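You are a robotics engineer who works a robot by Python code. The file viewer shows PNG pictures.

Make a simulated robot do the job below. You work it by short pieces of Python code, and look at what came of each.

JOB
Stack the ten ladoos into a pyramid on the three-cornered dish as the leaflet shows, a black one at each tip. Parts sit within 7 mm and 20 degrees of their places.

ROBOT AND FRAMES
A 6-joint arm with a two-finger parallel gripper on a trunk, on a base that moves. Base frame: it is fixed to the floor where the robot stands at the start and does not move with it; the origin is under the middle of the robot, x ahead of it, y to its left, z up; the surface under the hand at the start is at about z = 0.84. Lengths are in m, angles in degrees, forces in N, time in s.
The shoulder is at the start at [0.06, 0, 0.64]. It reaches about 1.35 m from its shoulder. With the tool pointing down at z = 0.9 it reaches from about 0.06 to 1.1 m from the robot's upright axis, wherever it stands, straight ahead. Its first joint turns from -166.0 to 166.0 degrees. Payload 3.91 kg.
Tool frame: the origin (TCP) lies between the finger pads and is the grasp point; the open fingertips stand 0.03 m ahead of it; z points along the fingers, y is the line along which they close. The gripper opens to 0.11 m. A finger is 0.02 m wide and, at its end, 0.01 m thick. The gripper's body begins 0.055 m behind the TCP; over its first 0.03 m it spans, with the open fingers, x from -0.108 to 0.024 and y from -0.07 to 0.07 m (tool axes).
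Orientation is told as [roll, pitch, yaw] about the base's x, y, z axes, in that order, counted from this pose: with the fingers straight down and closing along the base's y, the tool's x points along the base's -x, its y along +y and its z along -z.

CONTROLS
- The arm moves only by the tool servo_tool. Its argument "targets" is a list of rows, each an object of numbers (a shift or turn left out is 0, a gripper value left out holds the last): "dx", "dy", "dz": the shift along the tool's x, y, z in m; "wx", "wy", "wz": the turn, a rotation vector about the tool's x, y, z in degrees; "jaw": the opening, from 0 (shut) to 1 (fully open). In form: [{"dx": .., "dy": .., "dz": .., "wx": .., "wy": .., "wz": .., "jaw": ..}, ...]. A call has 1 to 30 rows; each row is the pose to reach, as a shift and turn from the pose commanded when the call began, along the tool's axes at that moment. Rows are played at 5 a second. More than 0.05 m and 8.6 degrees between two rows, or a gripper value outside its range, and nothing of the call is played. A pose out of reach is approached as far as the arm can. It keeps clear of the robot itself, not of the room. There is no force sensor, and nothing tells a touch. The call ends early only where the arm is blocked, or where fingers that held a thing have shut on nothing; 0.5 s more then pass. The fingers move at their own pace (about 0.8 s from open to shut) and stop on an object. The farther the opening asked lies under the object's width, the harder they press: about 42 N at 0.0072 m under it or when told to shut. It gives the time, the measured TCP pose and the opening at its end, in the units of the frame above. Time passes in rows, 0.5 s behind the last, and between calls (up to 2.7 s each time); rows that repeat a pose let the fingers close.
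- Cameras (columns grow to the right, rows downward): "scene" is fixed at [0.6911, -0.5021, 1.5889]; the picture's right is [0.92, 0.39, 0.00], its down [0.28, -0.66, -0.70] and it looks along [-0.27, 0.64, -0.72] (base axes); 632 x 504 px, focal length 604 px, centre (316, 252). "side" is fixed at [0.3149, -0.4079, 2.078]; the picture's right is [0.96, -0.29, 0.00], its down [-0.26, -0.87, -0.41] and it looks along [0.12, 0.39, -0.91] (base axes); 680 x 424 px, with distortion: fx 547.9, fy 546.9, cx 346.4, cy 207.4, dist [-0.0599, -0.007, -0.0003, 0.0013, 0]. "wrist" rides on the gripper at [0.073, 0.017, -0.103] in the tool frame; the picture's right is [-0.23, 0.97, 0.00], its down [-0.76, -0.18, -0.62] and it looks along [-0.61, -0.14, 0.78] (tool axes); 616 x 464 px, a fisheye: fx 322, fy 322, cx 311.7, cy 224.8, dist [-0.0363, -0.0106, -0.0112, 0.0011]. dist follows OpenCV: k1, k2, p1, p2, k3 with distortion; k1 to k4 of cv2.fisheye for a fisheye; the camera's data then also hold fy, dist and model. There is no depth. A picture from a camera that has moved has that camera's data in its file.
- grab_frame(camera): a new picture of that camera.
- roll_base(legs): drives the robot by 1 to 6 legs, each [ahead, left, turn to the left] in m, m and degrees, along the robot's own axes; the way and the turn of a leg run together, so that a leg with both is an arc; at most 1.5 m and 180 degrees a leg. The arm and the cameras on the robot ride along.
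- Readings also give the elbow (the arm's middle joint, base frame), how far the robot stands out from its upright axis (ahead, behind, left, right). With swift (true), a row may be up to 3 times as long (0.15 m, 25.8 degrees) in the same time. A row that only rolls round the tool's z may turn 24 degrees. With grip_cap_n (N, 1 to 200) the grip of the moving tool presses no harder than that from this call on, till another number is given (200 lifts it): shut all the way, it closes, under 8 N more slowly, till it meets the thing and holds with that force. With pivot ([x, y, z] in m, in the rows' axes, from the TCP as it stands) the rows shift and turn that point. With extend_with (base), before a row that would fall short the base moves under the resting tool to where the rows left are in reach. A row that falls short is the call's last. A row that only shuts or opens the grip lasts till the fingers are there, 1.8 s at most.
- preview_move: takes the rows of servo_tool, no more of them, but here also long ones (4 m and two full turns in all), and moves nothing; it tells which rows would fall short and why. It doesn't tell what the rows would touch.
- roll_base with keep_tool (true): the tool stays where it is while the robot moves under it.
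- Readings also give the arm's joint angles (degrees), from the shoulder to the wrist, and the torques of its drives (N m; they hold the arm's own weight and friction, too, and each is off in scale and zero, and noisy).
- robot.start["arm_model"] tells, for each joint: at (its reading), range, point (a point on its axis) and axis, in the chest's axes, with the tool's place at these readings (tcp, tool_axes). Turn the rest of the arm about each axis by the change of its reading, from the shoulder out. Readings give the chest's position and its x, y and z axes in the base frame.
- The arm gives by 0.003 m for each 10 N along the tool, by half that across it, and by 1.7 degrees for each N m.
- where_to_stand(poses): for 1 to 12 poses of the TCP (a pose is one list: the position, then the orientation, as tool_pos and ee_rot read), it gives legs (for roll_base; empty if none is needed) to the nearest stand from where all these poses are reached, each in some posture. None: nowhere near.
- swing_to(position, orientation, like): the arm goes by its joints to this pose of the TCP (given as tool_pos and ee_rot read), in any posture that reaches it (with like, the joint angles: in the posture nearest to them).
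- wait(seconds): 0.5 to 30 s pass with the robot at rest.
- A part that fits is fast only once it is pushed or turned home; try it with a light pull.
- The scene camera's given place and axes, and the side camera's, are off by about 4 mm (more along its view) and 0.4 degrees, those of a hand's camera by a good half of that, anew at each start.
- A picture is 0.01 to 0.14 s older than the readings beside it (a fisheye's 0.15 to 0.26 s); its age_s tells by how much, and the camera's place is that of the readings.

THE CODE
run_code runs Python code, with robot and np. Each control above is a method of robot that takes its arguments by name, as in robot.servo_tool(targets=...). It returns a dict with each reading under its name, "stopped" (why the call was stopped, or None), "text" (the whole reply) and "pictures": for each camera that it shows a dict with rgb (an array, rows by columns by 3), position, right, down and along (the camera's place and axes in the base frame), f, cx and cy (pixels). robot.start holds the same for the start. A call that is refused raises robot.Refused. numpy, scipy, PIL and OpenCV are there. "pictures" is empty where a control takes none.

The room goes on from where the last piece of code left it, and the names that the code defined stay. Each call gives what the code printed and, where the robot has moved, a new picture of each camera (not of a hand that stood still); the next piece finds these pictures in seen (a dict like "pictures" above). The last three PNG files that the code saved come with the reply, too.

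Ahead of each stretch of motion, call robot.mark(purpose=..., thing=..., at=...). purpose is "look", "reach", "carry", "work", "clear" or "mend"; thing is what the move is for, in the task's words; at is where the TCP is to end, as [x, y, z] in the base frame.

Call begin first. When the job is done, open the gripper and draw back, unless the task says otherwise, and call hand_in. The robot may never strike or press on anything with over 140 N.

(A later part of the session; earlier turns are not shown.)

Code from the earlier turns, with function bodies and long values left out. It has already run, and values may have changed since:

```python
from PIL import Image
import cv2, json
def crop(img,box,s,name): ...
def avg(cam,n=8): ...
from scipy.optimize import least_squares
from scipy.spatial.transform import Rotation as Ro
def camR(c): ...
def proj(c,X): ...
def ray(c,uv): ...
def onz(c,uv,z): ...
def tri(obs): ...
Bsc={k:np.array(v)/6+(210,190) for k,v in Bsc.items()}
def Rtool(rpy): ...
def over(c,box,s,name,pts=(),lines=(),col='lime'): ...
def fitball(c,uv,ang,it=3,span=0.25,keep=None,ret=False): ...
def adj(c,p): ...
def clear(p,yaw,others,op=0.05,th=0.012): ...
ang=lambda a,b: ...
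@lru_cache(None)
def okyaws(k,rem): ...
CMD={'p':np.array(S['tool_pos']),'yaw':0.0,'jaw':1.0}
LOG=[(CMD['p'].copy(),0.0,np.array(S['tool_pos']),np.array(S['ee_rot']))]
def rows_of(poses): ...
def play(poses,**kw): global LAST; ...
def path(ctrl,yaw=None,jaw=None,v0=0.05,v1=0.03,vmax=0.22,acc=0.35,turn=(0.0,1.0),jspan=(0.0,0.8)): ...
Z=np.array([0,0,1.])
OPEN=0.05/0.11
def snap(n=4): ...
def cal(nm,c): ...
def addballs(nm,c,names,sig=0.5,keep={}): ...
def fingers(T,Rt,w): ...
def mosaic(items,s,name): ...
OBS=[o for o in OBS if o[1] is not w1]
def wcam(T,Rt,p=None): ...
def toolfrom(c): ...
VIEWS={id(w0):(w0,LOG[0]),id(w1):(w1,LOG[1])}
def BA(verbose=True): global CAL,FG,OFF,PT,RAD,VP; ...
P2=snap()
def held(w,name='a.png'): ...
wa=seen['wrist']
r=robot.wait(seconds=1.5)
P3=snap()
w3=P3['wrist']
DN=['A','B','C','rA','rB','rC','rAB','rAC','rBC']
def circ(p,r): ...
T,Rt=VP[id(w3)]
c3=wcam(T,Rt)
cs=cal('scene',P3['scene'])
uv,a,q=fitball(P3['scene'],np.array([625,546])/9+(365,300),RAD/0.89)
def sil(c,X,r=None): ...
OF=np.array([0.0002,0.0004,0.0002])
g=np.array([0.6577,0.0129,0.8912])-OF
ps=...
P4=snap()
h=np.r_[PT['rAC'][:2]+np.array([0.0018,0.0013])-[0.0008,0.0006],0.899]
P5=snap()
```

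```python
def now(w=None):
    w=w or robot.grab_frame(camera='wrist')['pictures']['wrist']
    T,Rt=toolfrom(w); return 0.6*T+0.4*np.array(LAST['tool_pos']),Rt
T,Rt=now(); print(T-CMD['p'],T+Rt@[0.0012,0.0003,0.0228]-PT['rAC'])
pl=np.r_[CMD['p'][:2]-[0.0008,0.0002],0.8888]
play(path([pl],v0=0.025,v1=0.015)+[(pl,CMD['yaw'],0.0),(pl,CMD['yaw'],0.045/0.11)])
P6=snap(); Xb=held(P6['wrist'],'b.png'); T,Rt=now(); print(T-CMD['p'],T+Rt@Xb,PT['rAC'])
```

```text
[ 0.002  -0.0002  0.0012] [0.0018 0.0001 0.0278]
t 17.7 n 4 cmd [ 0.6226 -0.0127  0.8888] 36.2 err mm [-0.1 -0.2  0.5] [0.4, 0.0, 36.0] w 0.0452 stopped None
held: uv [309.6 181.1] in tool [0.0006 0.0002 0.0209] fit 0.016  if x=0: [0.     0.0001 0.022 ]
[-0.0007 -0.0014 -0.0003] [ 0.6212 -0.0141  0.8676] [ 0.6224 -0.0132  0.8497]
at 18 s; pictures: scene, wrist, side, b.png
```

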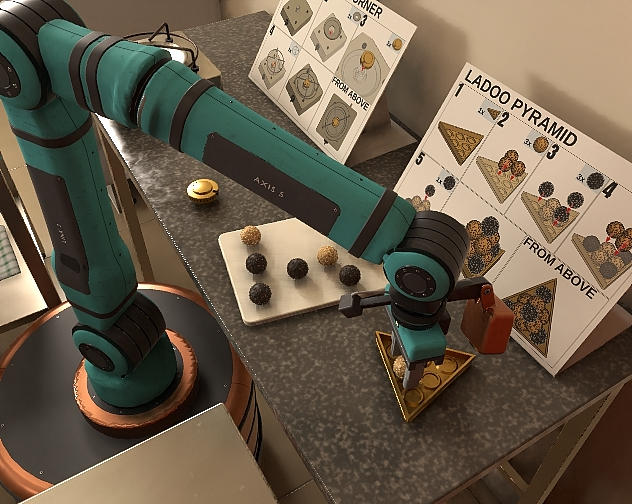

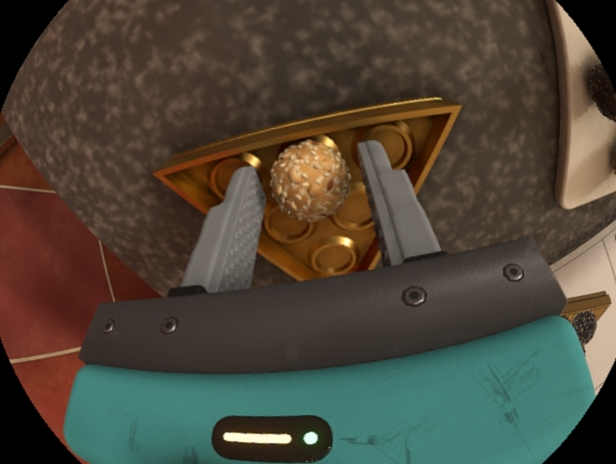

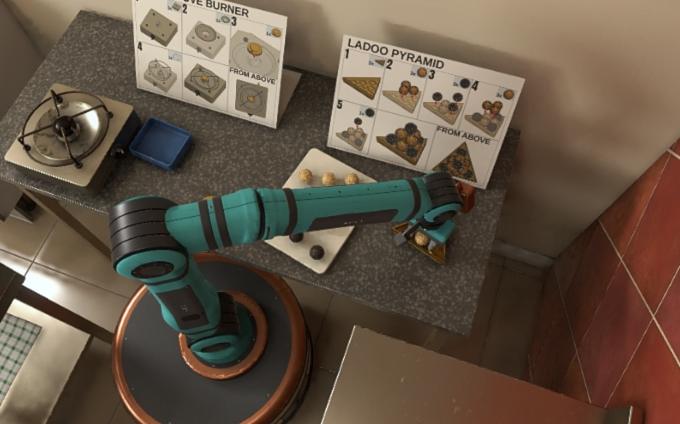

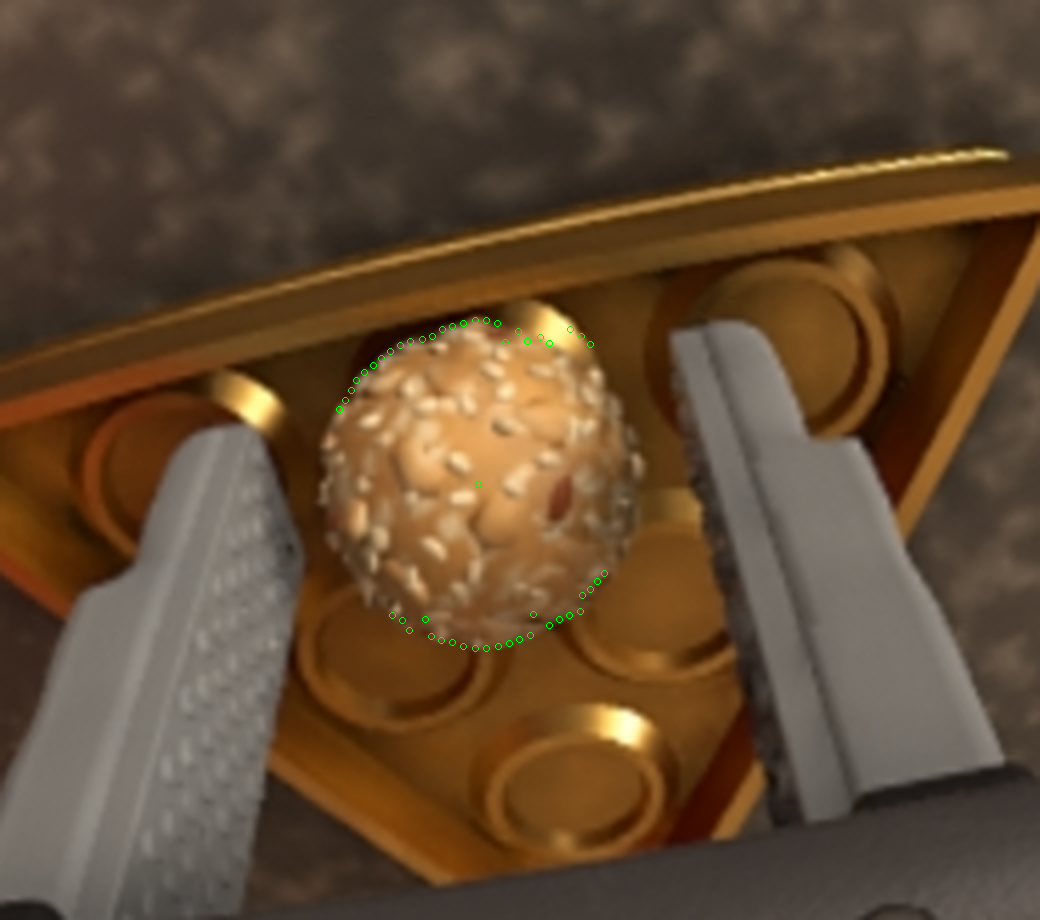

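```python
def bez(C,n=600):
    C=np.array(C,float); t=np.linspace(0,1,n); Q=np.repeat(C[None],n,0)
    while Q.shape[1]>1: Q=Q[:,:-1]*(1-t)[:,None,None]+Q[:,1:]*t[:,None,None]
    return Q[:,0]
def arc(goal,up=0.0,down=0.03,b0=0.03,b1=0.03,yaw=None,jaw=None,v0=0.05,v1=0.015,vmax=0.2,acc=0.3):
    p=CMD['p']; a=p+up*Z; b=goal+down*Z
    Q=bez([a,a+b0*Z,b+b1*Z,b])
    if up>0: Q=np.r_[bez([p,a],80)[:-1],Q]
    if down>0: Q=np.r_[Q,bez([b,goal],100)[1:]]
    s=np.r_[0,np.cumsum(np.linalg.norm(np.diff(Q,axis=0),axis=1))]; L=s[-1]
    yaw=CMD['yaw'] if yaw is None else yaw; jaw=CMD['jaw'] if jaw is None else jaw
    x=np.clip((s-up)/(L-down-up),0,1); k=0.5*x+0.5*x*x*(3-2*x); Yw=CMD['yaw']+(yaw-CMD['yaw'])*k
    ds=np.diff(s); v=np.minimum(vmax,40*ds/np.maximum(np.abs(np.diff(Yw)),1e-9)); v[0]=min(v[0],v0); v[-1]=min(v[-1],v1)
    for i in range(1,len(v)): v[i]=min(v[i],np.sqrt(v[i-1]**2+2*acc*ds[i]))
    for i in range(len(v)-2,-1,-1): v[i]=min(v[i],np.sqrt(v[i+1]**2+2*(acc*0.3 if L-s[i]<0.03 else acc)*ds[i]))
    T=np.r_[0,np.cumsum(ds/v)]; n=int(np.ceil(T[-1]/0.2)); ts=np.linspace(0,T[-1],n+1)[1:]
    return [(np.array([np.interp(t,T,Q[:,j]) for j in range(3)]),float(np.interp(t,T,Yw)),jaw if np.interp(t,T,x)>0.15 else CMD['jaw']) for t in ts]
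def rise(thing,h=0.04,op=None):
    p=CMD['p']+h*Z; robot.mark(purpose='clear',thing=thing,at=p.tolist())
    j=CMD['jaw'] if op is None else op/0.11
    ps=[(q,y,j) for q,y,_ in path([p],v0=0.03,v1=0.08)]
    play(([(CMD['p'],CMD['yaw'],j)] if op else [])+ps)
def reach(k,yaw,thing,dz):
    g=PT[k]+dz*Z-OFB; robot.mark(purpose='reach',thing=thing,at=g.tolist())
    play(arc(g,down=0.032,b0=0.015,b1=0.04,yaw=yaw,jaw=OPEN))
    w=avg('wrist',2); Xb=held(w,'a.png'); T,Rt=now(w); print('tool-cmd',T-CMD['p'],'expected',Rt.T@(PT[k]-T))
OFB=np.array([0.0,0.0,0.0005])
rise('first golden ladoo')
reach('g3',-23.7,'second golden ladoo',0.019)
P7=snap(); cs=cal('scene',P7['scene']); cd=cal('side',P7['side'])
X=PT['rAC']+0.0165*Z
over(cs,(365,320,485,430),8,'b.png',[PT[k] for k in DN],[sil(cs,X)])
over(cd,(385,195,460,270),12,'c.png',[PT[k] for k in DN],[sil(cd,X)])
```

```text
t 18.8 n 3 cmd [ 0.6226 -0.0127  0.9288] 36.2 err mm [-0.5  0.9 -0. ] [0.3, 0.1, 36.2] w 0.0452 stopped None
t 22.0 n 14 cmd [0.401  0.227  0.8886] -23.7 err mm [0.5 0.5 0.9] [0.1, 0.0, -23.6] w 0.0503 stopped None
held: uv [306.9 180.7] in tool [ 0.0012 -0.0008  0.0207] fit 0.022  if x=0: [ 0.     -0.0012  0.0228]
tool-cmd [-0.      0.0012  0.001 ] expected [-0.0004 -0.0011  0.0195]
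at 22 s; pictures: scene, wrist, side, a.png, b.png, c.png
```

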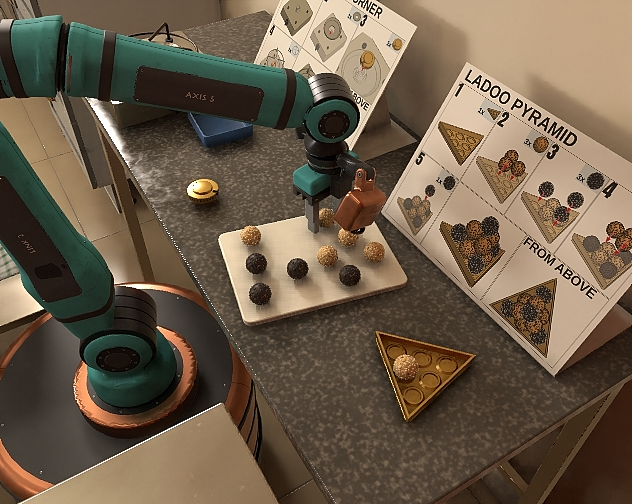

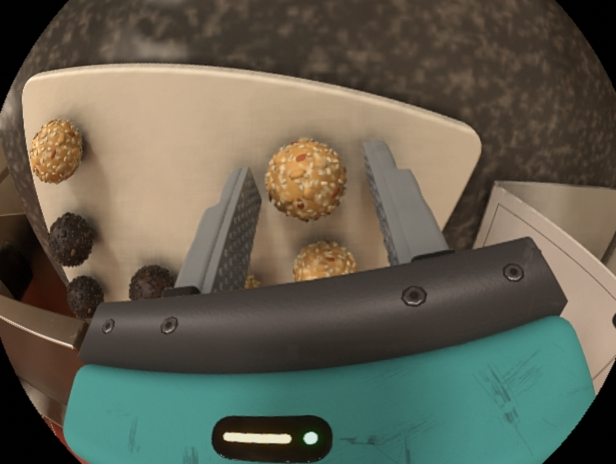

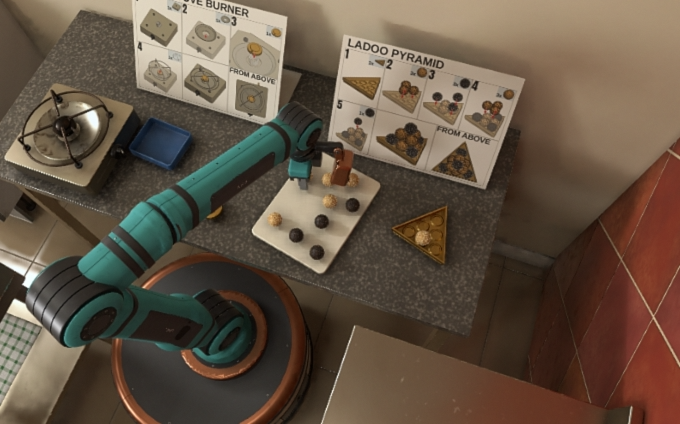

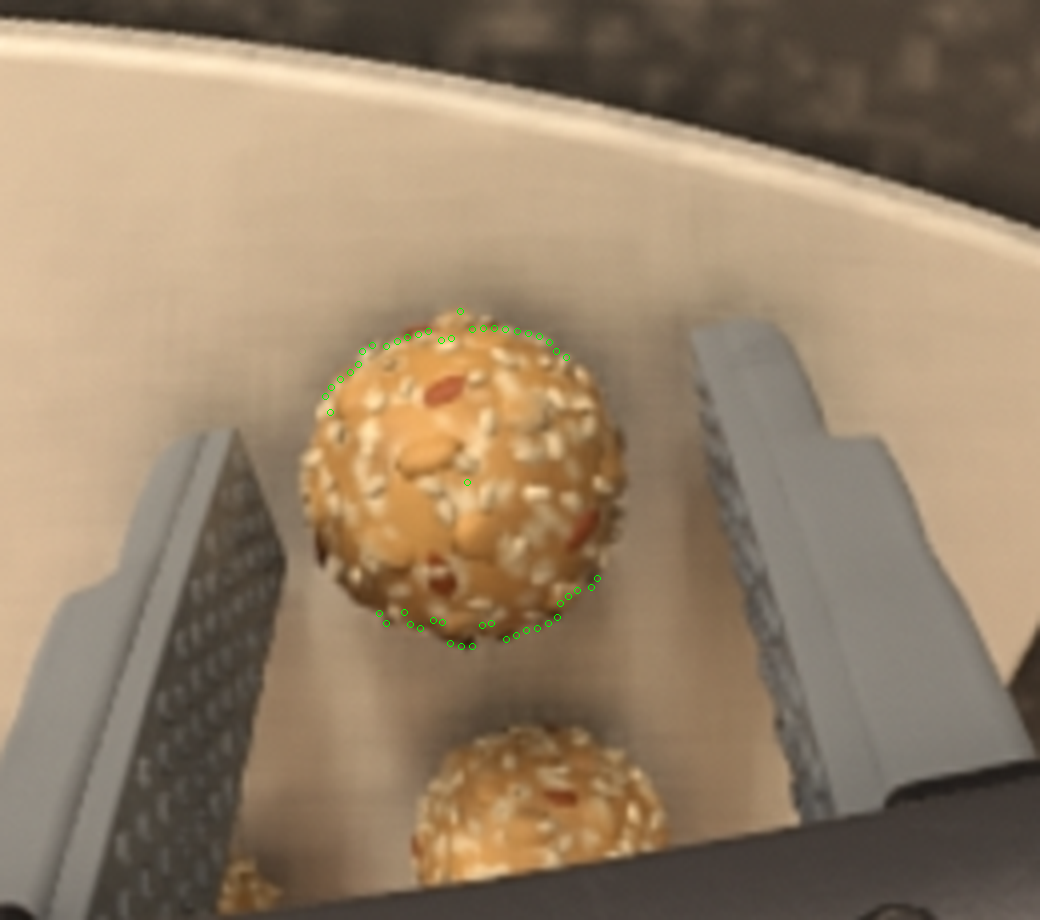

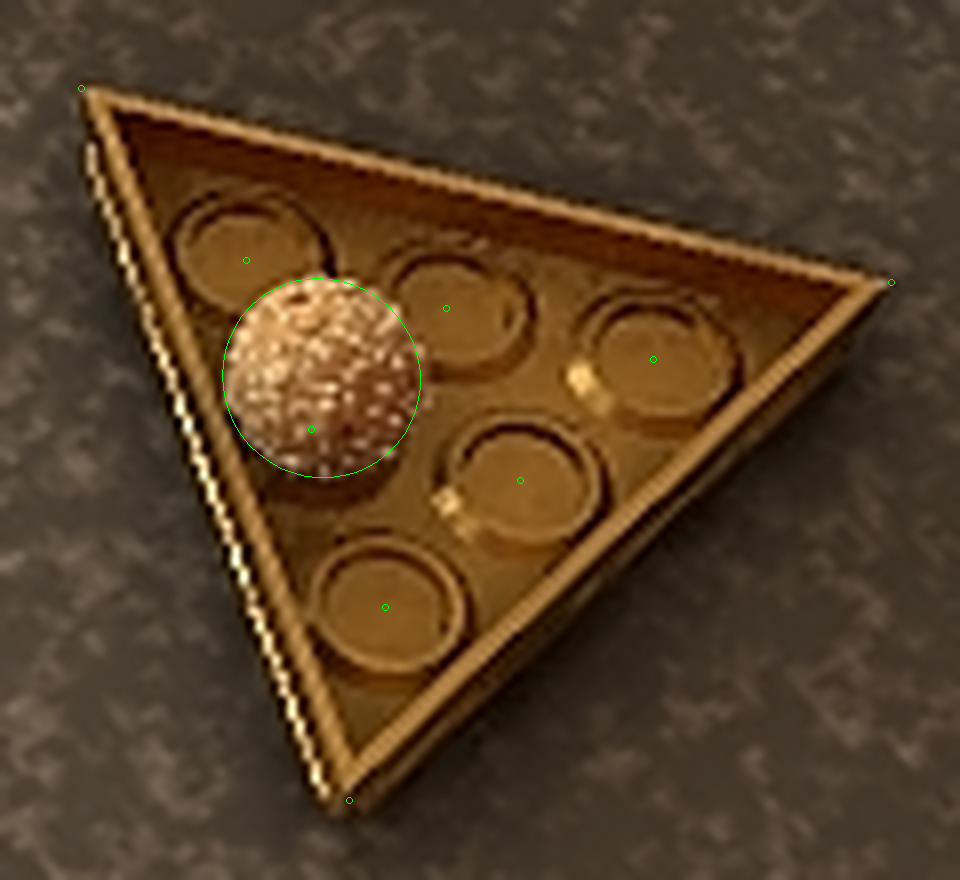

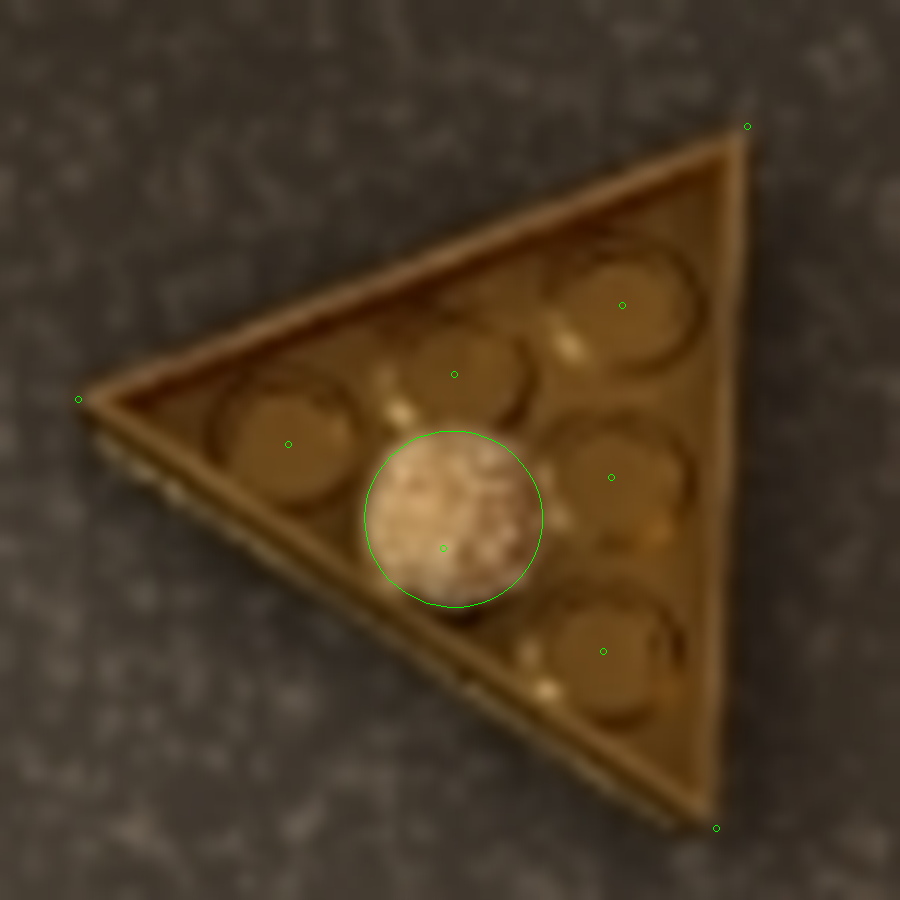

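```python
b=(258,125,362,232)
mosaic([(P4['wrist']['rgb'],b),(P6['wrist']['rgb'],b)],7,'a.png')
mosaic([(P2['wrist']['rgb'],b),(P7['wrist']['rgb'],b)],7,'b.png')
def measure(P,X,keep=None):
    o=[]
    for nm in('scene','side'):
        c=cal(nm,P[nm]); uv,a,q=fitball(c,proj(c,X)[0],RAD/np.linalg.norm(X-c['position']),span=0.18,keep=keep); o.append((c,uv))
    return tri(o),[onz(c,uv,X[2])[0] for c,uv in o]
print(measure(P7,X))
```

```text
((array([ 0.6232, -0.013 ,  0.8665]), [array([-0.,  0.]), array([ 0., -0.])]), [array([ 0.6232, -0.0127,  0.8662]), array([ 0.6232, -0.0129,  0.8662])])
at 22 s; pictures: a.png, b.png
```

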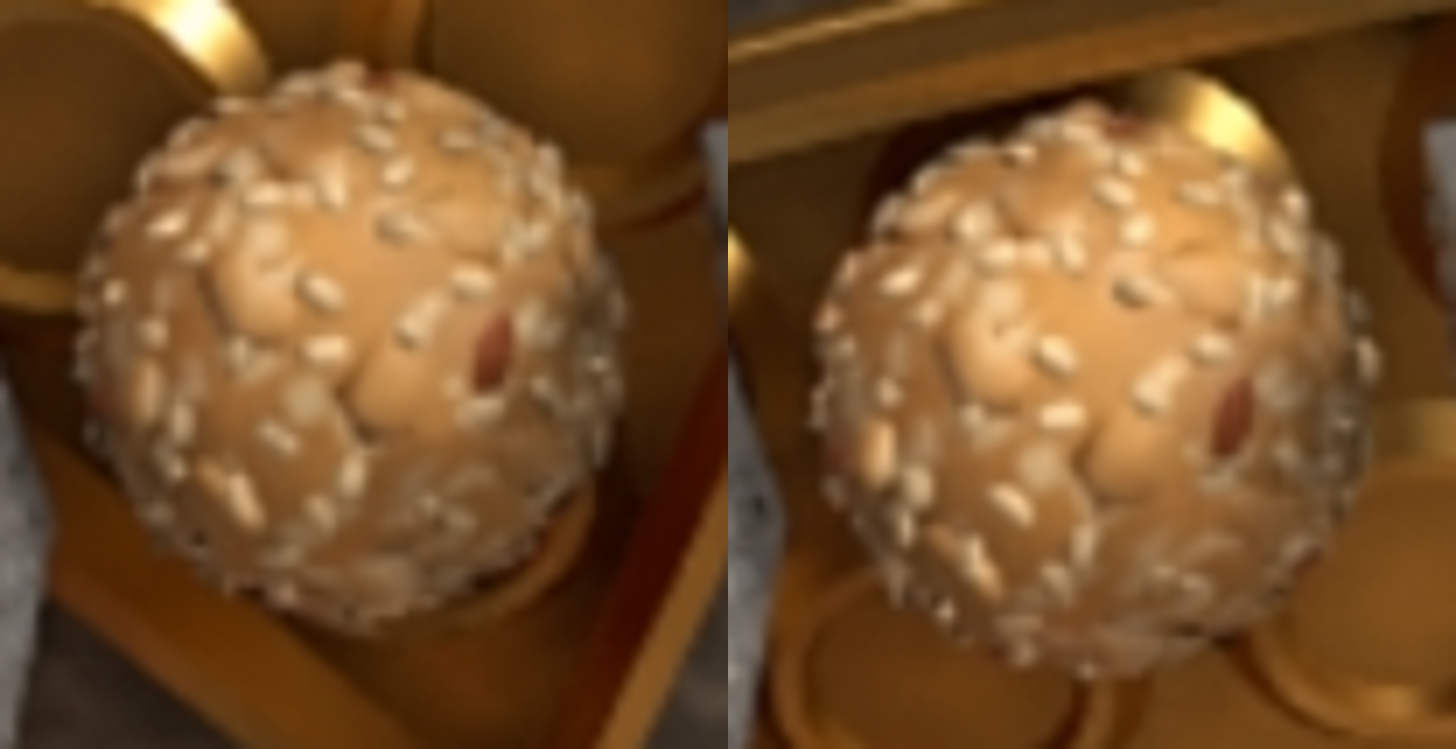

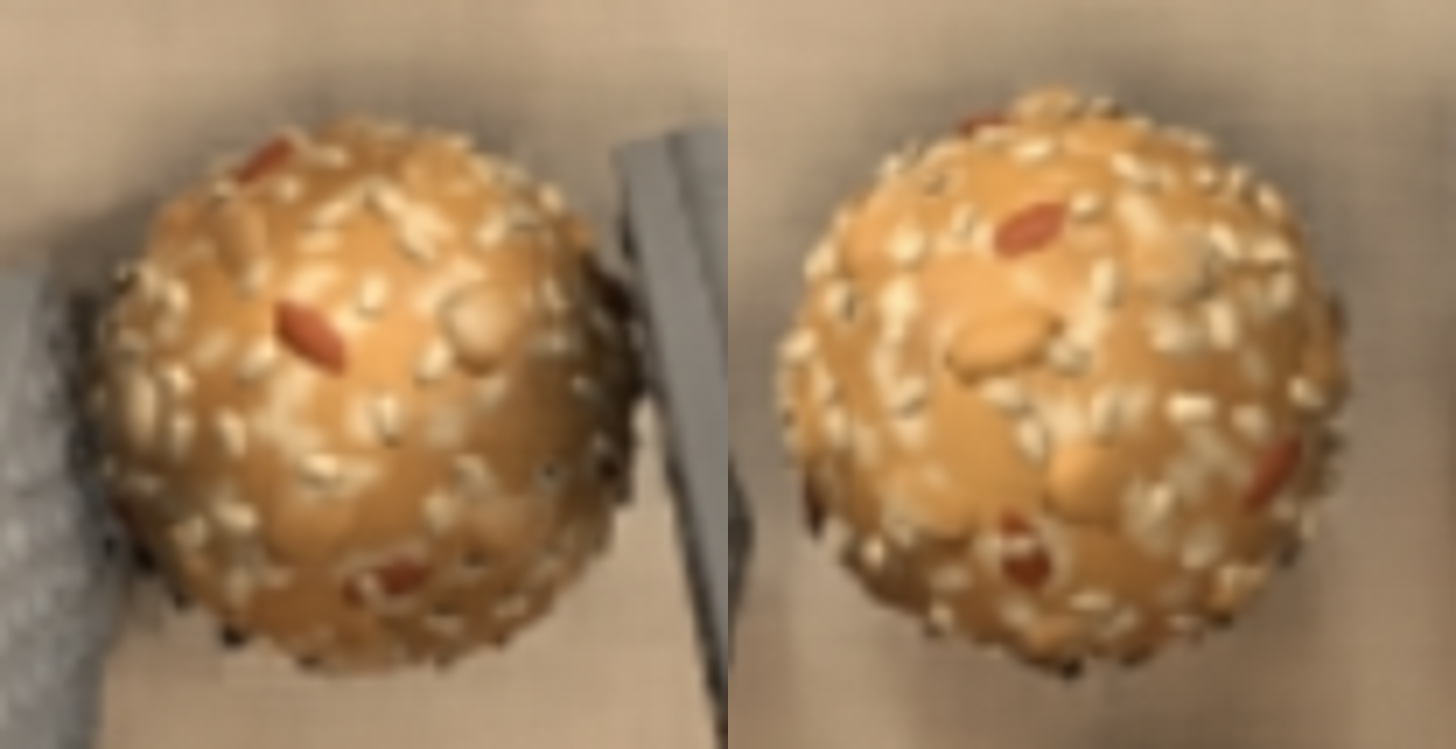

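```python
def rect(c,d,ang,n=700,k=1.25,gamma=0.75,up=None):
    d=d/np.linalg.norm(d)
    e1=camR(c)[0]-d*np.dot(camR(c)[0],d) if up is None else np.cross(d,up)
    e1/=np.linalg.norm(e1); e2=np.cross(d,e1)
    t=(np.arange(n)+.5-n/2)/(n/2)*k*np.tan(ang); U,V=np.meshgrid(t,t)
    q=proj(c,c['position']+(d+U[...,None]*e1+V[...,None]*e2).reshape(-1,3)).reshape(n,n,2).astype(np.float32)-.5
    im=cv2.remap(c['rgb'],q[...,0],q[...,1],cv2.INTER_LANCZOS4)
    return (255*(im/255.)**gamma).astype(np.uint8),(d,e1,e2)
def tile(ims,name,cols):
    rows=[np.hstack(ims[i:i+cols]+[np.zeros_like(ims[0])]*(cols-len(ims[i:i+cols]))) for i in range(0,len(ims),cols)]
    Image.fromarray(np.vstack(rows)).save(name)
def ring(im,k=1.25):
    im=im.copy(); n=im.shape[0]
    for a in np.radians(np.arange(0,360,6)): cv2.circle(im,(int(n/2+n/2/k*np.cos(a)),int(n/2+n/2/k*np.sin(a))),1,(0,255,0),-1)
    return im
ims=[]
for c,uv,a in[(P4['wrist'],(308.3,174.4),39.2),(P5['wrist'],(310.2,178.5),39.7),(P6['wrist'],(310,181.3),40),(wa,(272.5,156),30)]:
    ims.append(ring(rect(c,ray(c,uv)[0],a/322,n=600)[0]))
tile(ims,'a.png',2)
X1=np.array([0.6232,-0.013,0.8665]); ims=[]
Q={c:avg(c,16) for c in('scene','side')}
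for c,XX in[(cal('scene',Q['scene']),X1),(cal('side',Q['side']),X1),(cal('scene',P3['scene']),np.array([0.6579,0.0129,0.867])),(cal('scene',Q['scene']),PT['g5'])]:
    ims.append(ring(rect(c,XX-c['position'],RAD/np.linalg.norm(XX-c['position']),n=450,up=Z)[0]))
tile(ims,'b.png',2)
ims=[]
for c,k in[(P7['wrist'],'k1'),(P7['wrist'],'k2'),(P7['wrist'],'g1'),(P5['wrist'],'k4'),(P3['wrist'],'g5'),(P2['wrist'],'k2')]:
    c=cal('wrist',c); XX=PT[k]; ims.append(ring(rect(c,XX-c['position'],RAD/np.linalg.norm(XX-c['position']),n=420,up=Z,k=1.5)[0],1.5))
tile(ims,'c.png',3)
```

```text
at 22 s; pictures: a.png, b.png, c.png
```

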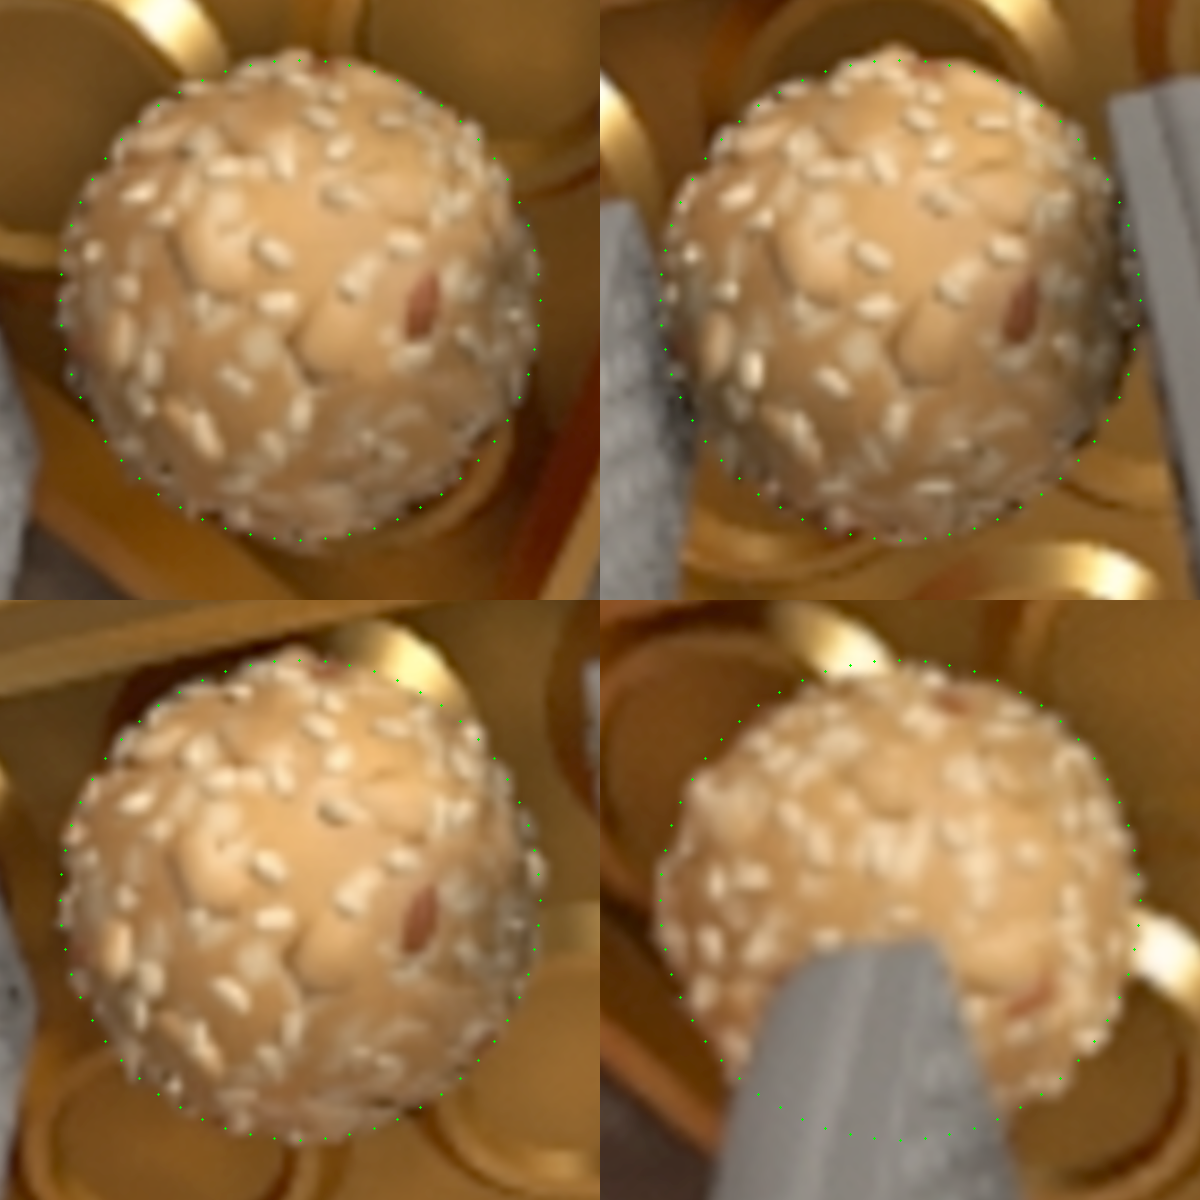

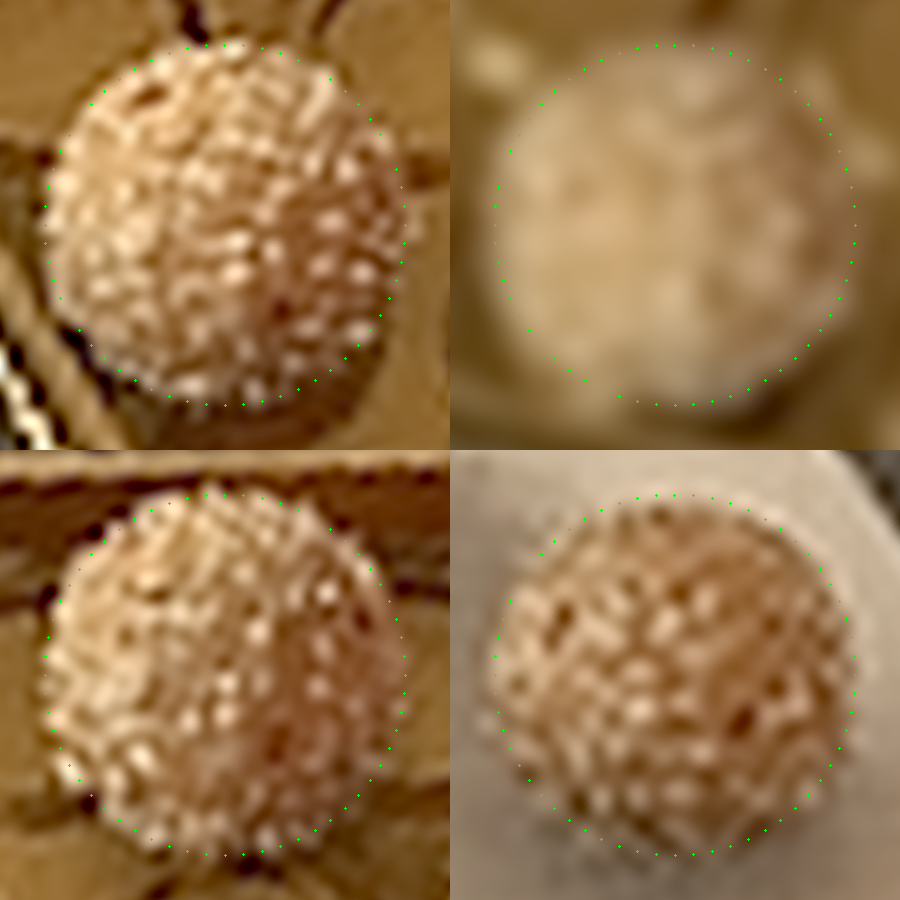

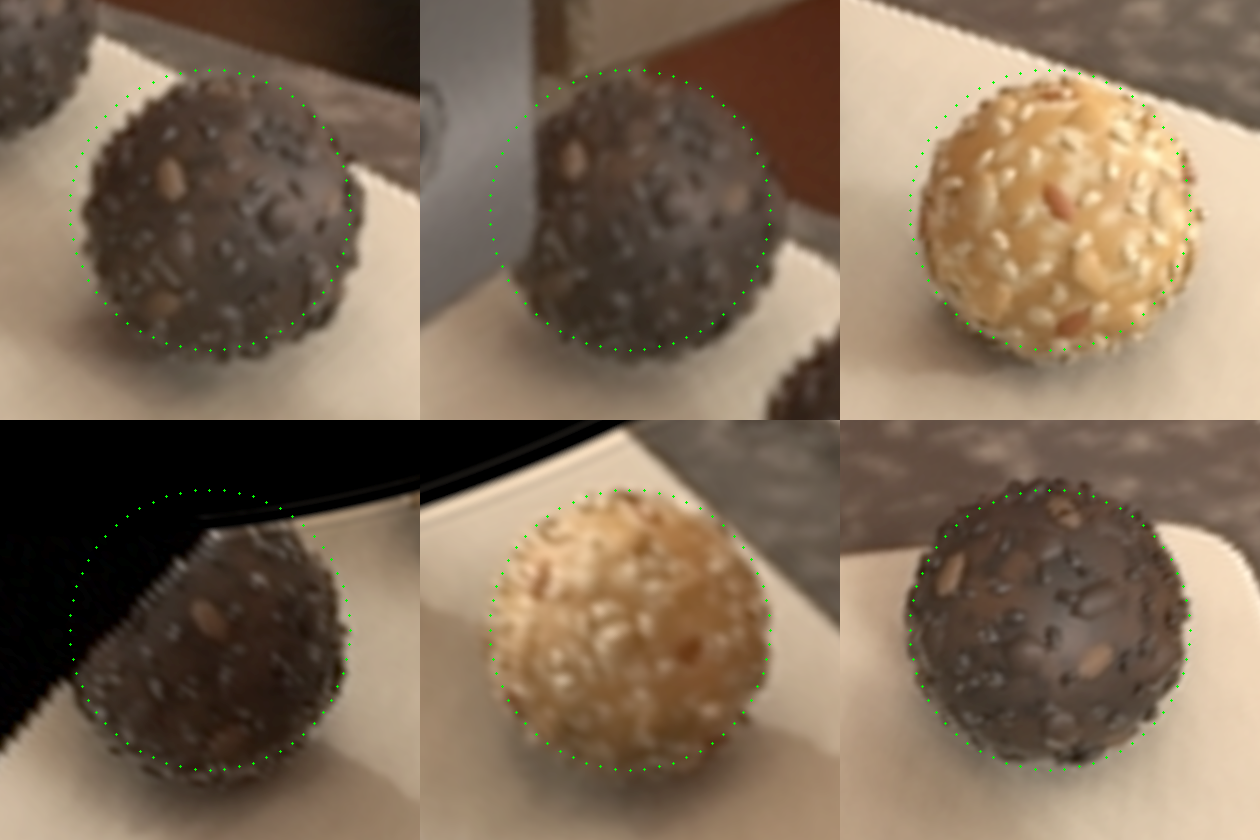

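```python
CEN=np.array([0.6405,-0.0001,0.8665]); SP=0.0375; A0=36.3
pol=lambda r,a:np.array([r*np.cos(np.radians(a)),r*np.sin(np.radians(a)),0])
SL={'B':CEN+pol(SP*2/3**.5,A0),'A':CEN+pol(SP*2/3**.5,A0+120),'C':CEN+pol(SP*2/3**.5,A0-120),
    'AC':CEN+pol(SP/3**.5,A0+180),'BC':CEN+pol(SP/3**.5,A0-60),'AB':CEN+pol(SP/3**.5,A0+60)}
for k in SL: print(k,SL[k],PT['r'+k])
WHERE={k:PT[k].copy() for k in Bsc}; WHERE['g2']=SL['AC']
OFD=np.array([0.0,0.0,0.0005])
def grip():
    play([(CMD['p'],CMD['yaw'],0.0)],grip_cap_n=16); assert 0.030<LAST['width']<0.037
    return held(avg('wrist',2),'a.png')
def carry(k,slot,yaw,thing,inhand,extra=0.0005,down=0.035,up=0.035,b0=0.035,b1=0.03):
    pl=SL[slot]-Rtool([0,0,yaw])@np.array(inhand)+extra*Z-OFD
    ps=arc(pl,up=up,down=down,b0=b0,b1=b1,yaw=yaw,vmax=0.17,acc=0.25,v0=0.03,v1=0.012)
    pp=np.array([CMD['p']]+[p[0] for p in ps]); pp=np.concatenate([np.linspace(a,b,10) for a,b in zip(pp[:-1],pp[1:])])-inhand[2]*Z
    gaps={j:round(1000*(np.linalg.norm(pp-WHERE[j],axis=1).min()-0.0345),1) for j in WHERE if j!=k}
    print({j:float(g) for j,g in gaps.items() if g<20})
    assert all(g>8 for j,g in gaps.items() if np.linalg.norm(WHERE[j]-SL[slot])>0.045)
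    robot.mark(purpose='carry',thing=thing,at=pl.tolist()); play(ps); WHERE[k]=SL[slot]
    w=avg('wrist',2); Xb=held(w,'b.png'); T,Rt=now(w); print('tool-cmd',T-CMD['p'],'ball-slot',T+Rt@np.array(inhand)-SL[slot])
Xb=grip()
carry('g3','BC',-23.7,'second golden ladoo',[np.clip(Xb[0],-.002,.002),0,0.0202])
```

```text
B [0.6754 0.0255 0.8665] [0.6754 0.0257 0.8497]
A [0.6009 0.0173 0.8665] [0.6005 0.017  0.8497]
C [ 0.6453 -0.0431  0.8665] [ 0.6453 -0.0429  0.8497]
AC [ 0.6231 -0.0129  0.8665] [ 0.6224 -0.0132  0.8497]
BC [ 0.6603 -0.0088  0.8665] [ 0.66   -0.0088  0.8497]
AB [0.6381 0.0214 0.8665] [0.6376 0.0215 0.8497]
t 23.3 n 1 cmd [0.401  0.227  0.8886] -23.7 err mm [0.5 1.3 0.1] [0.0, 0.2, -23.4] w 0.0335 stopped None
held: uv [305.9 182.6] in tool [-0.0017 -0.002   0.0243] fit 0.027  if x=0: [ 0.     -0.0016  0.0214]
{'g2': 1.6, 'g4': 19.8}
t 27.5 n 18 cmd [ 0.6588 -0.0081  0.8867] -23.7 err mm [-0.6  2.2  0.1] [0.0, 0.2, -23.4] w 0.0334 stopped None
held: uv [308.8 181.1] in tool [0.0052 0.001  0.0132] fit 0.016  if x=0: [ 0.     -0.0003  0.0221]
tool-cmd [-0.0001  0.0021 -0.0009] ball-slot [-0.0001  0.0021 -0.0009]
at 27 s; pictures: scene, wrist, side, a.png, b.png
```

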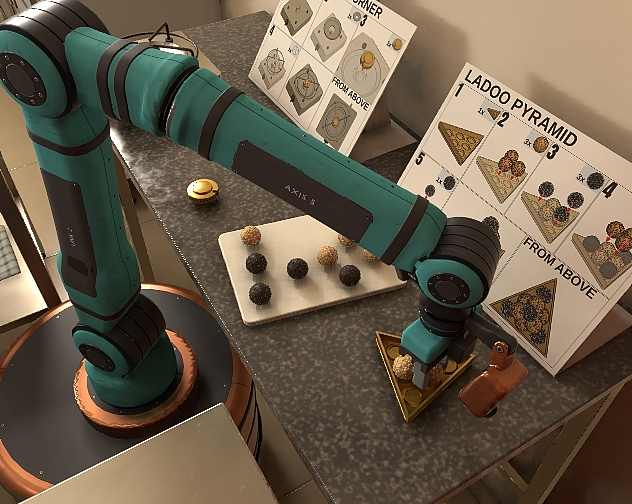

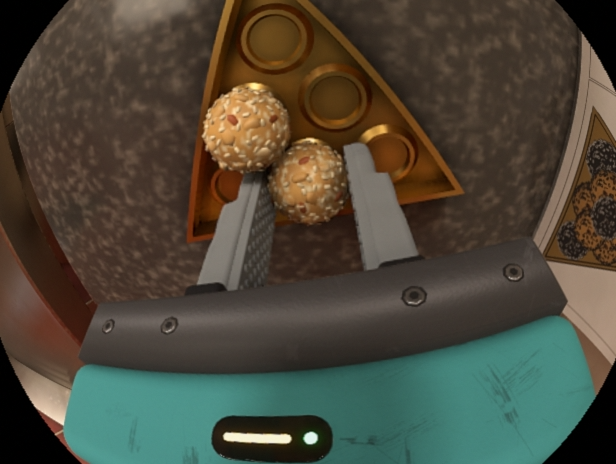

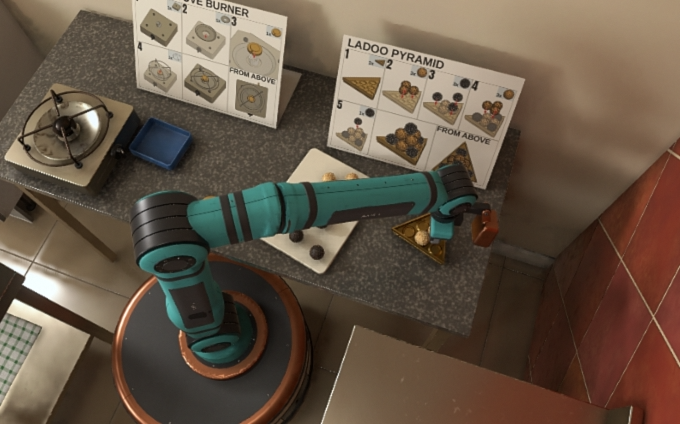

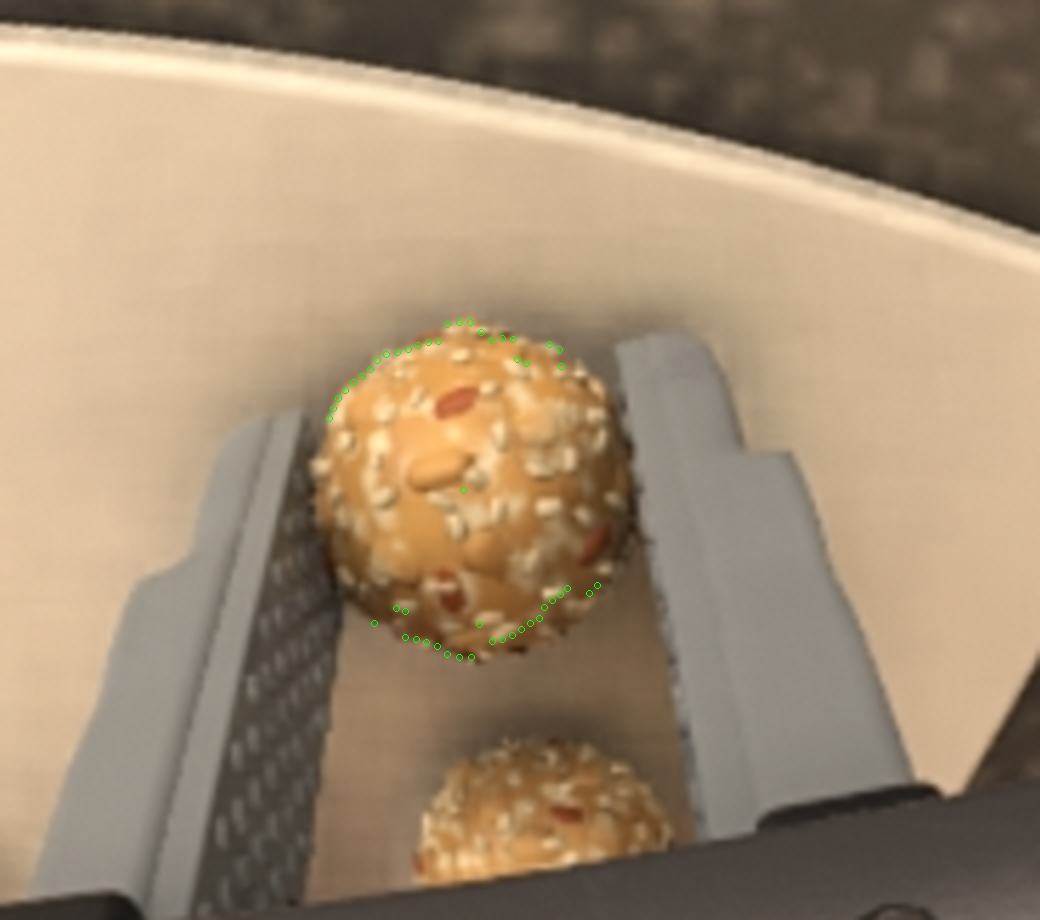

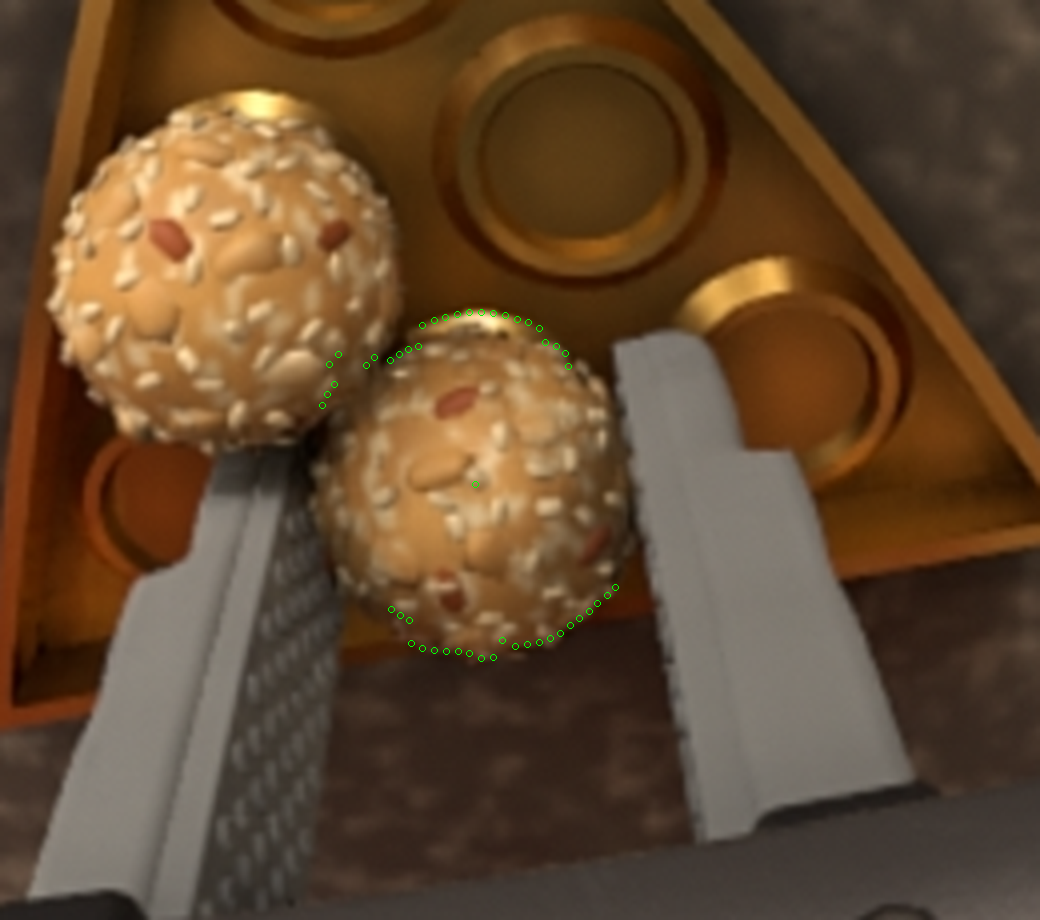

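```python
wb=avg('wrist',2)
def pnp(w,pts):
    T0,R0_=now(w)
    def f(x):
        c=wcam(T0+x[:3],Ro.from_rotvec(x[3:]).as_matrix()@R0_)
        return np.r_[(proj(c,np.array([p for p,uv in pts]))-np.array([uv for p,uv in pts])).ravel()/0.7,x[3:]/0.002]
    s=least_squares(f,np.zeros(6),x_scale=0.001); return T0+s.x[:3],s.fun.round(1)
T,res=pnp(wb,[(PT['rAB'],(190+583/4,60+161/4)),(PT['B'],(464,193)),(PT['C'],(187.5,243)),(X1,(190+228/4,60+278/4))]); print(T-CMD['p'],res)
rise('second golden ladoo',op=0.045)
wc=avg('wrist',2); over(wcam(*now(wc))|{'rgb':wc['rgb']},(170,0,470,260),4,'c.png',[],[sil(wcam(*now(wc)),SL[k]) for k in('AC','BC')])
reach('g1',-83.7,'third golden ladoo',0.019)
def dishview(slots,name='b.png'):
    global PL
    PL=snap(); cs=cal('scene',PL['scene']); cd=cal('side',PL['side'])
    over(cs,(365,315,485,430),6,'t1.png',[PT[k] for k in 'ABC'],[sil(cs,SL[k]) for k in slots])
    over(cd,(388,199,457,268),10,'t2.png',[PT[k] for k in 'ABC'],[sil(cd,SL[k]) for k in slots])
    a=np.hstack([np.array(Image.open('t1.png')),np.array(Image.open('t2.png'))])
    import os; os.remove('t1.png'); os.remove('t2.png'); Image.fromarray(a).save(name)
dishview(['AC','BC'])
for k in('AC','BC'): print(k,((measure(PL,SL[k])[0][0]-SL[k])*1000).round(1))
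```

```text
[-0.0006  0.0008  0.0001] [-1.2 -2.5  1.3 -0.4  1.4 -1.2 -0.5  3.5  0.5  0.4  1.5]
t 29.0 n 4 cmd [ 0.6588 -0.0081  0.9267] -23.7 err mm [ 0.   0.7 -0.9] [0.0, 0.2, -23.4] w 0.0446 stopped None
t 32.6 n 15 cmd [0.2994 0.1348 0.8886] -83.7 err mm [0.  0.1 0.4] [-0.1, 0.0, -83.9] w 0.0507 stopped None
held: uv [311.6 185.6] in tool [-0.0007  0.0008  0.019 ] fit 0.012  if x=0: [0.     0.001  0.0179]
tool-cmd [-0.      0.0013  0.0008] expected [-0.0014 -0.0001  0.0193]
AC [-1.1  3.1 -4.8]
BC [-1.4  1.8 -2.4]
at 33 s; pictures: scene, wrist, side, c.png, a.png, b.png
```

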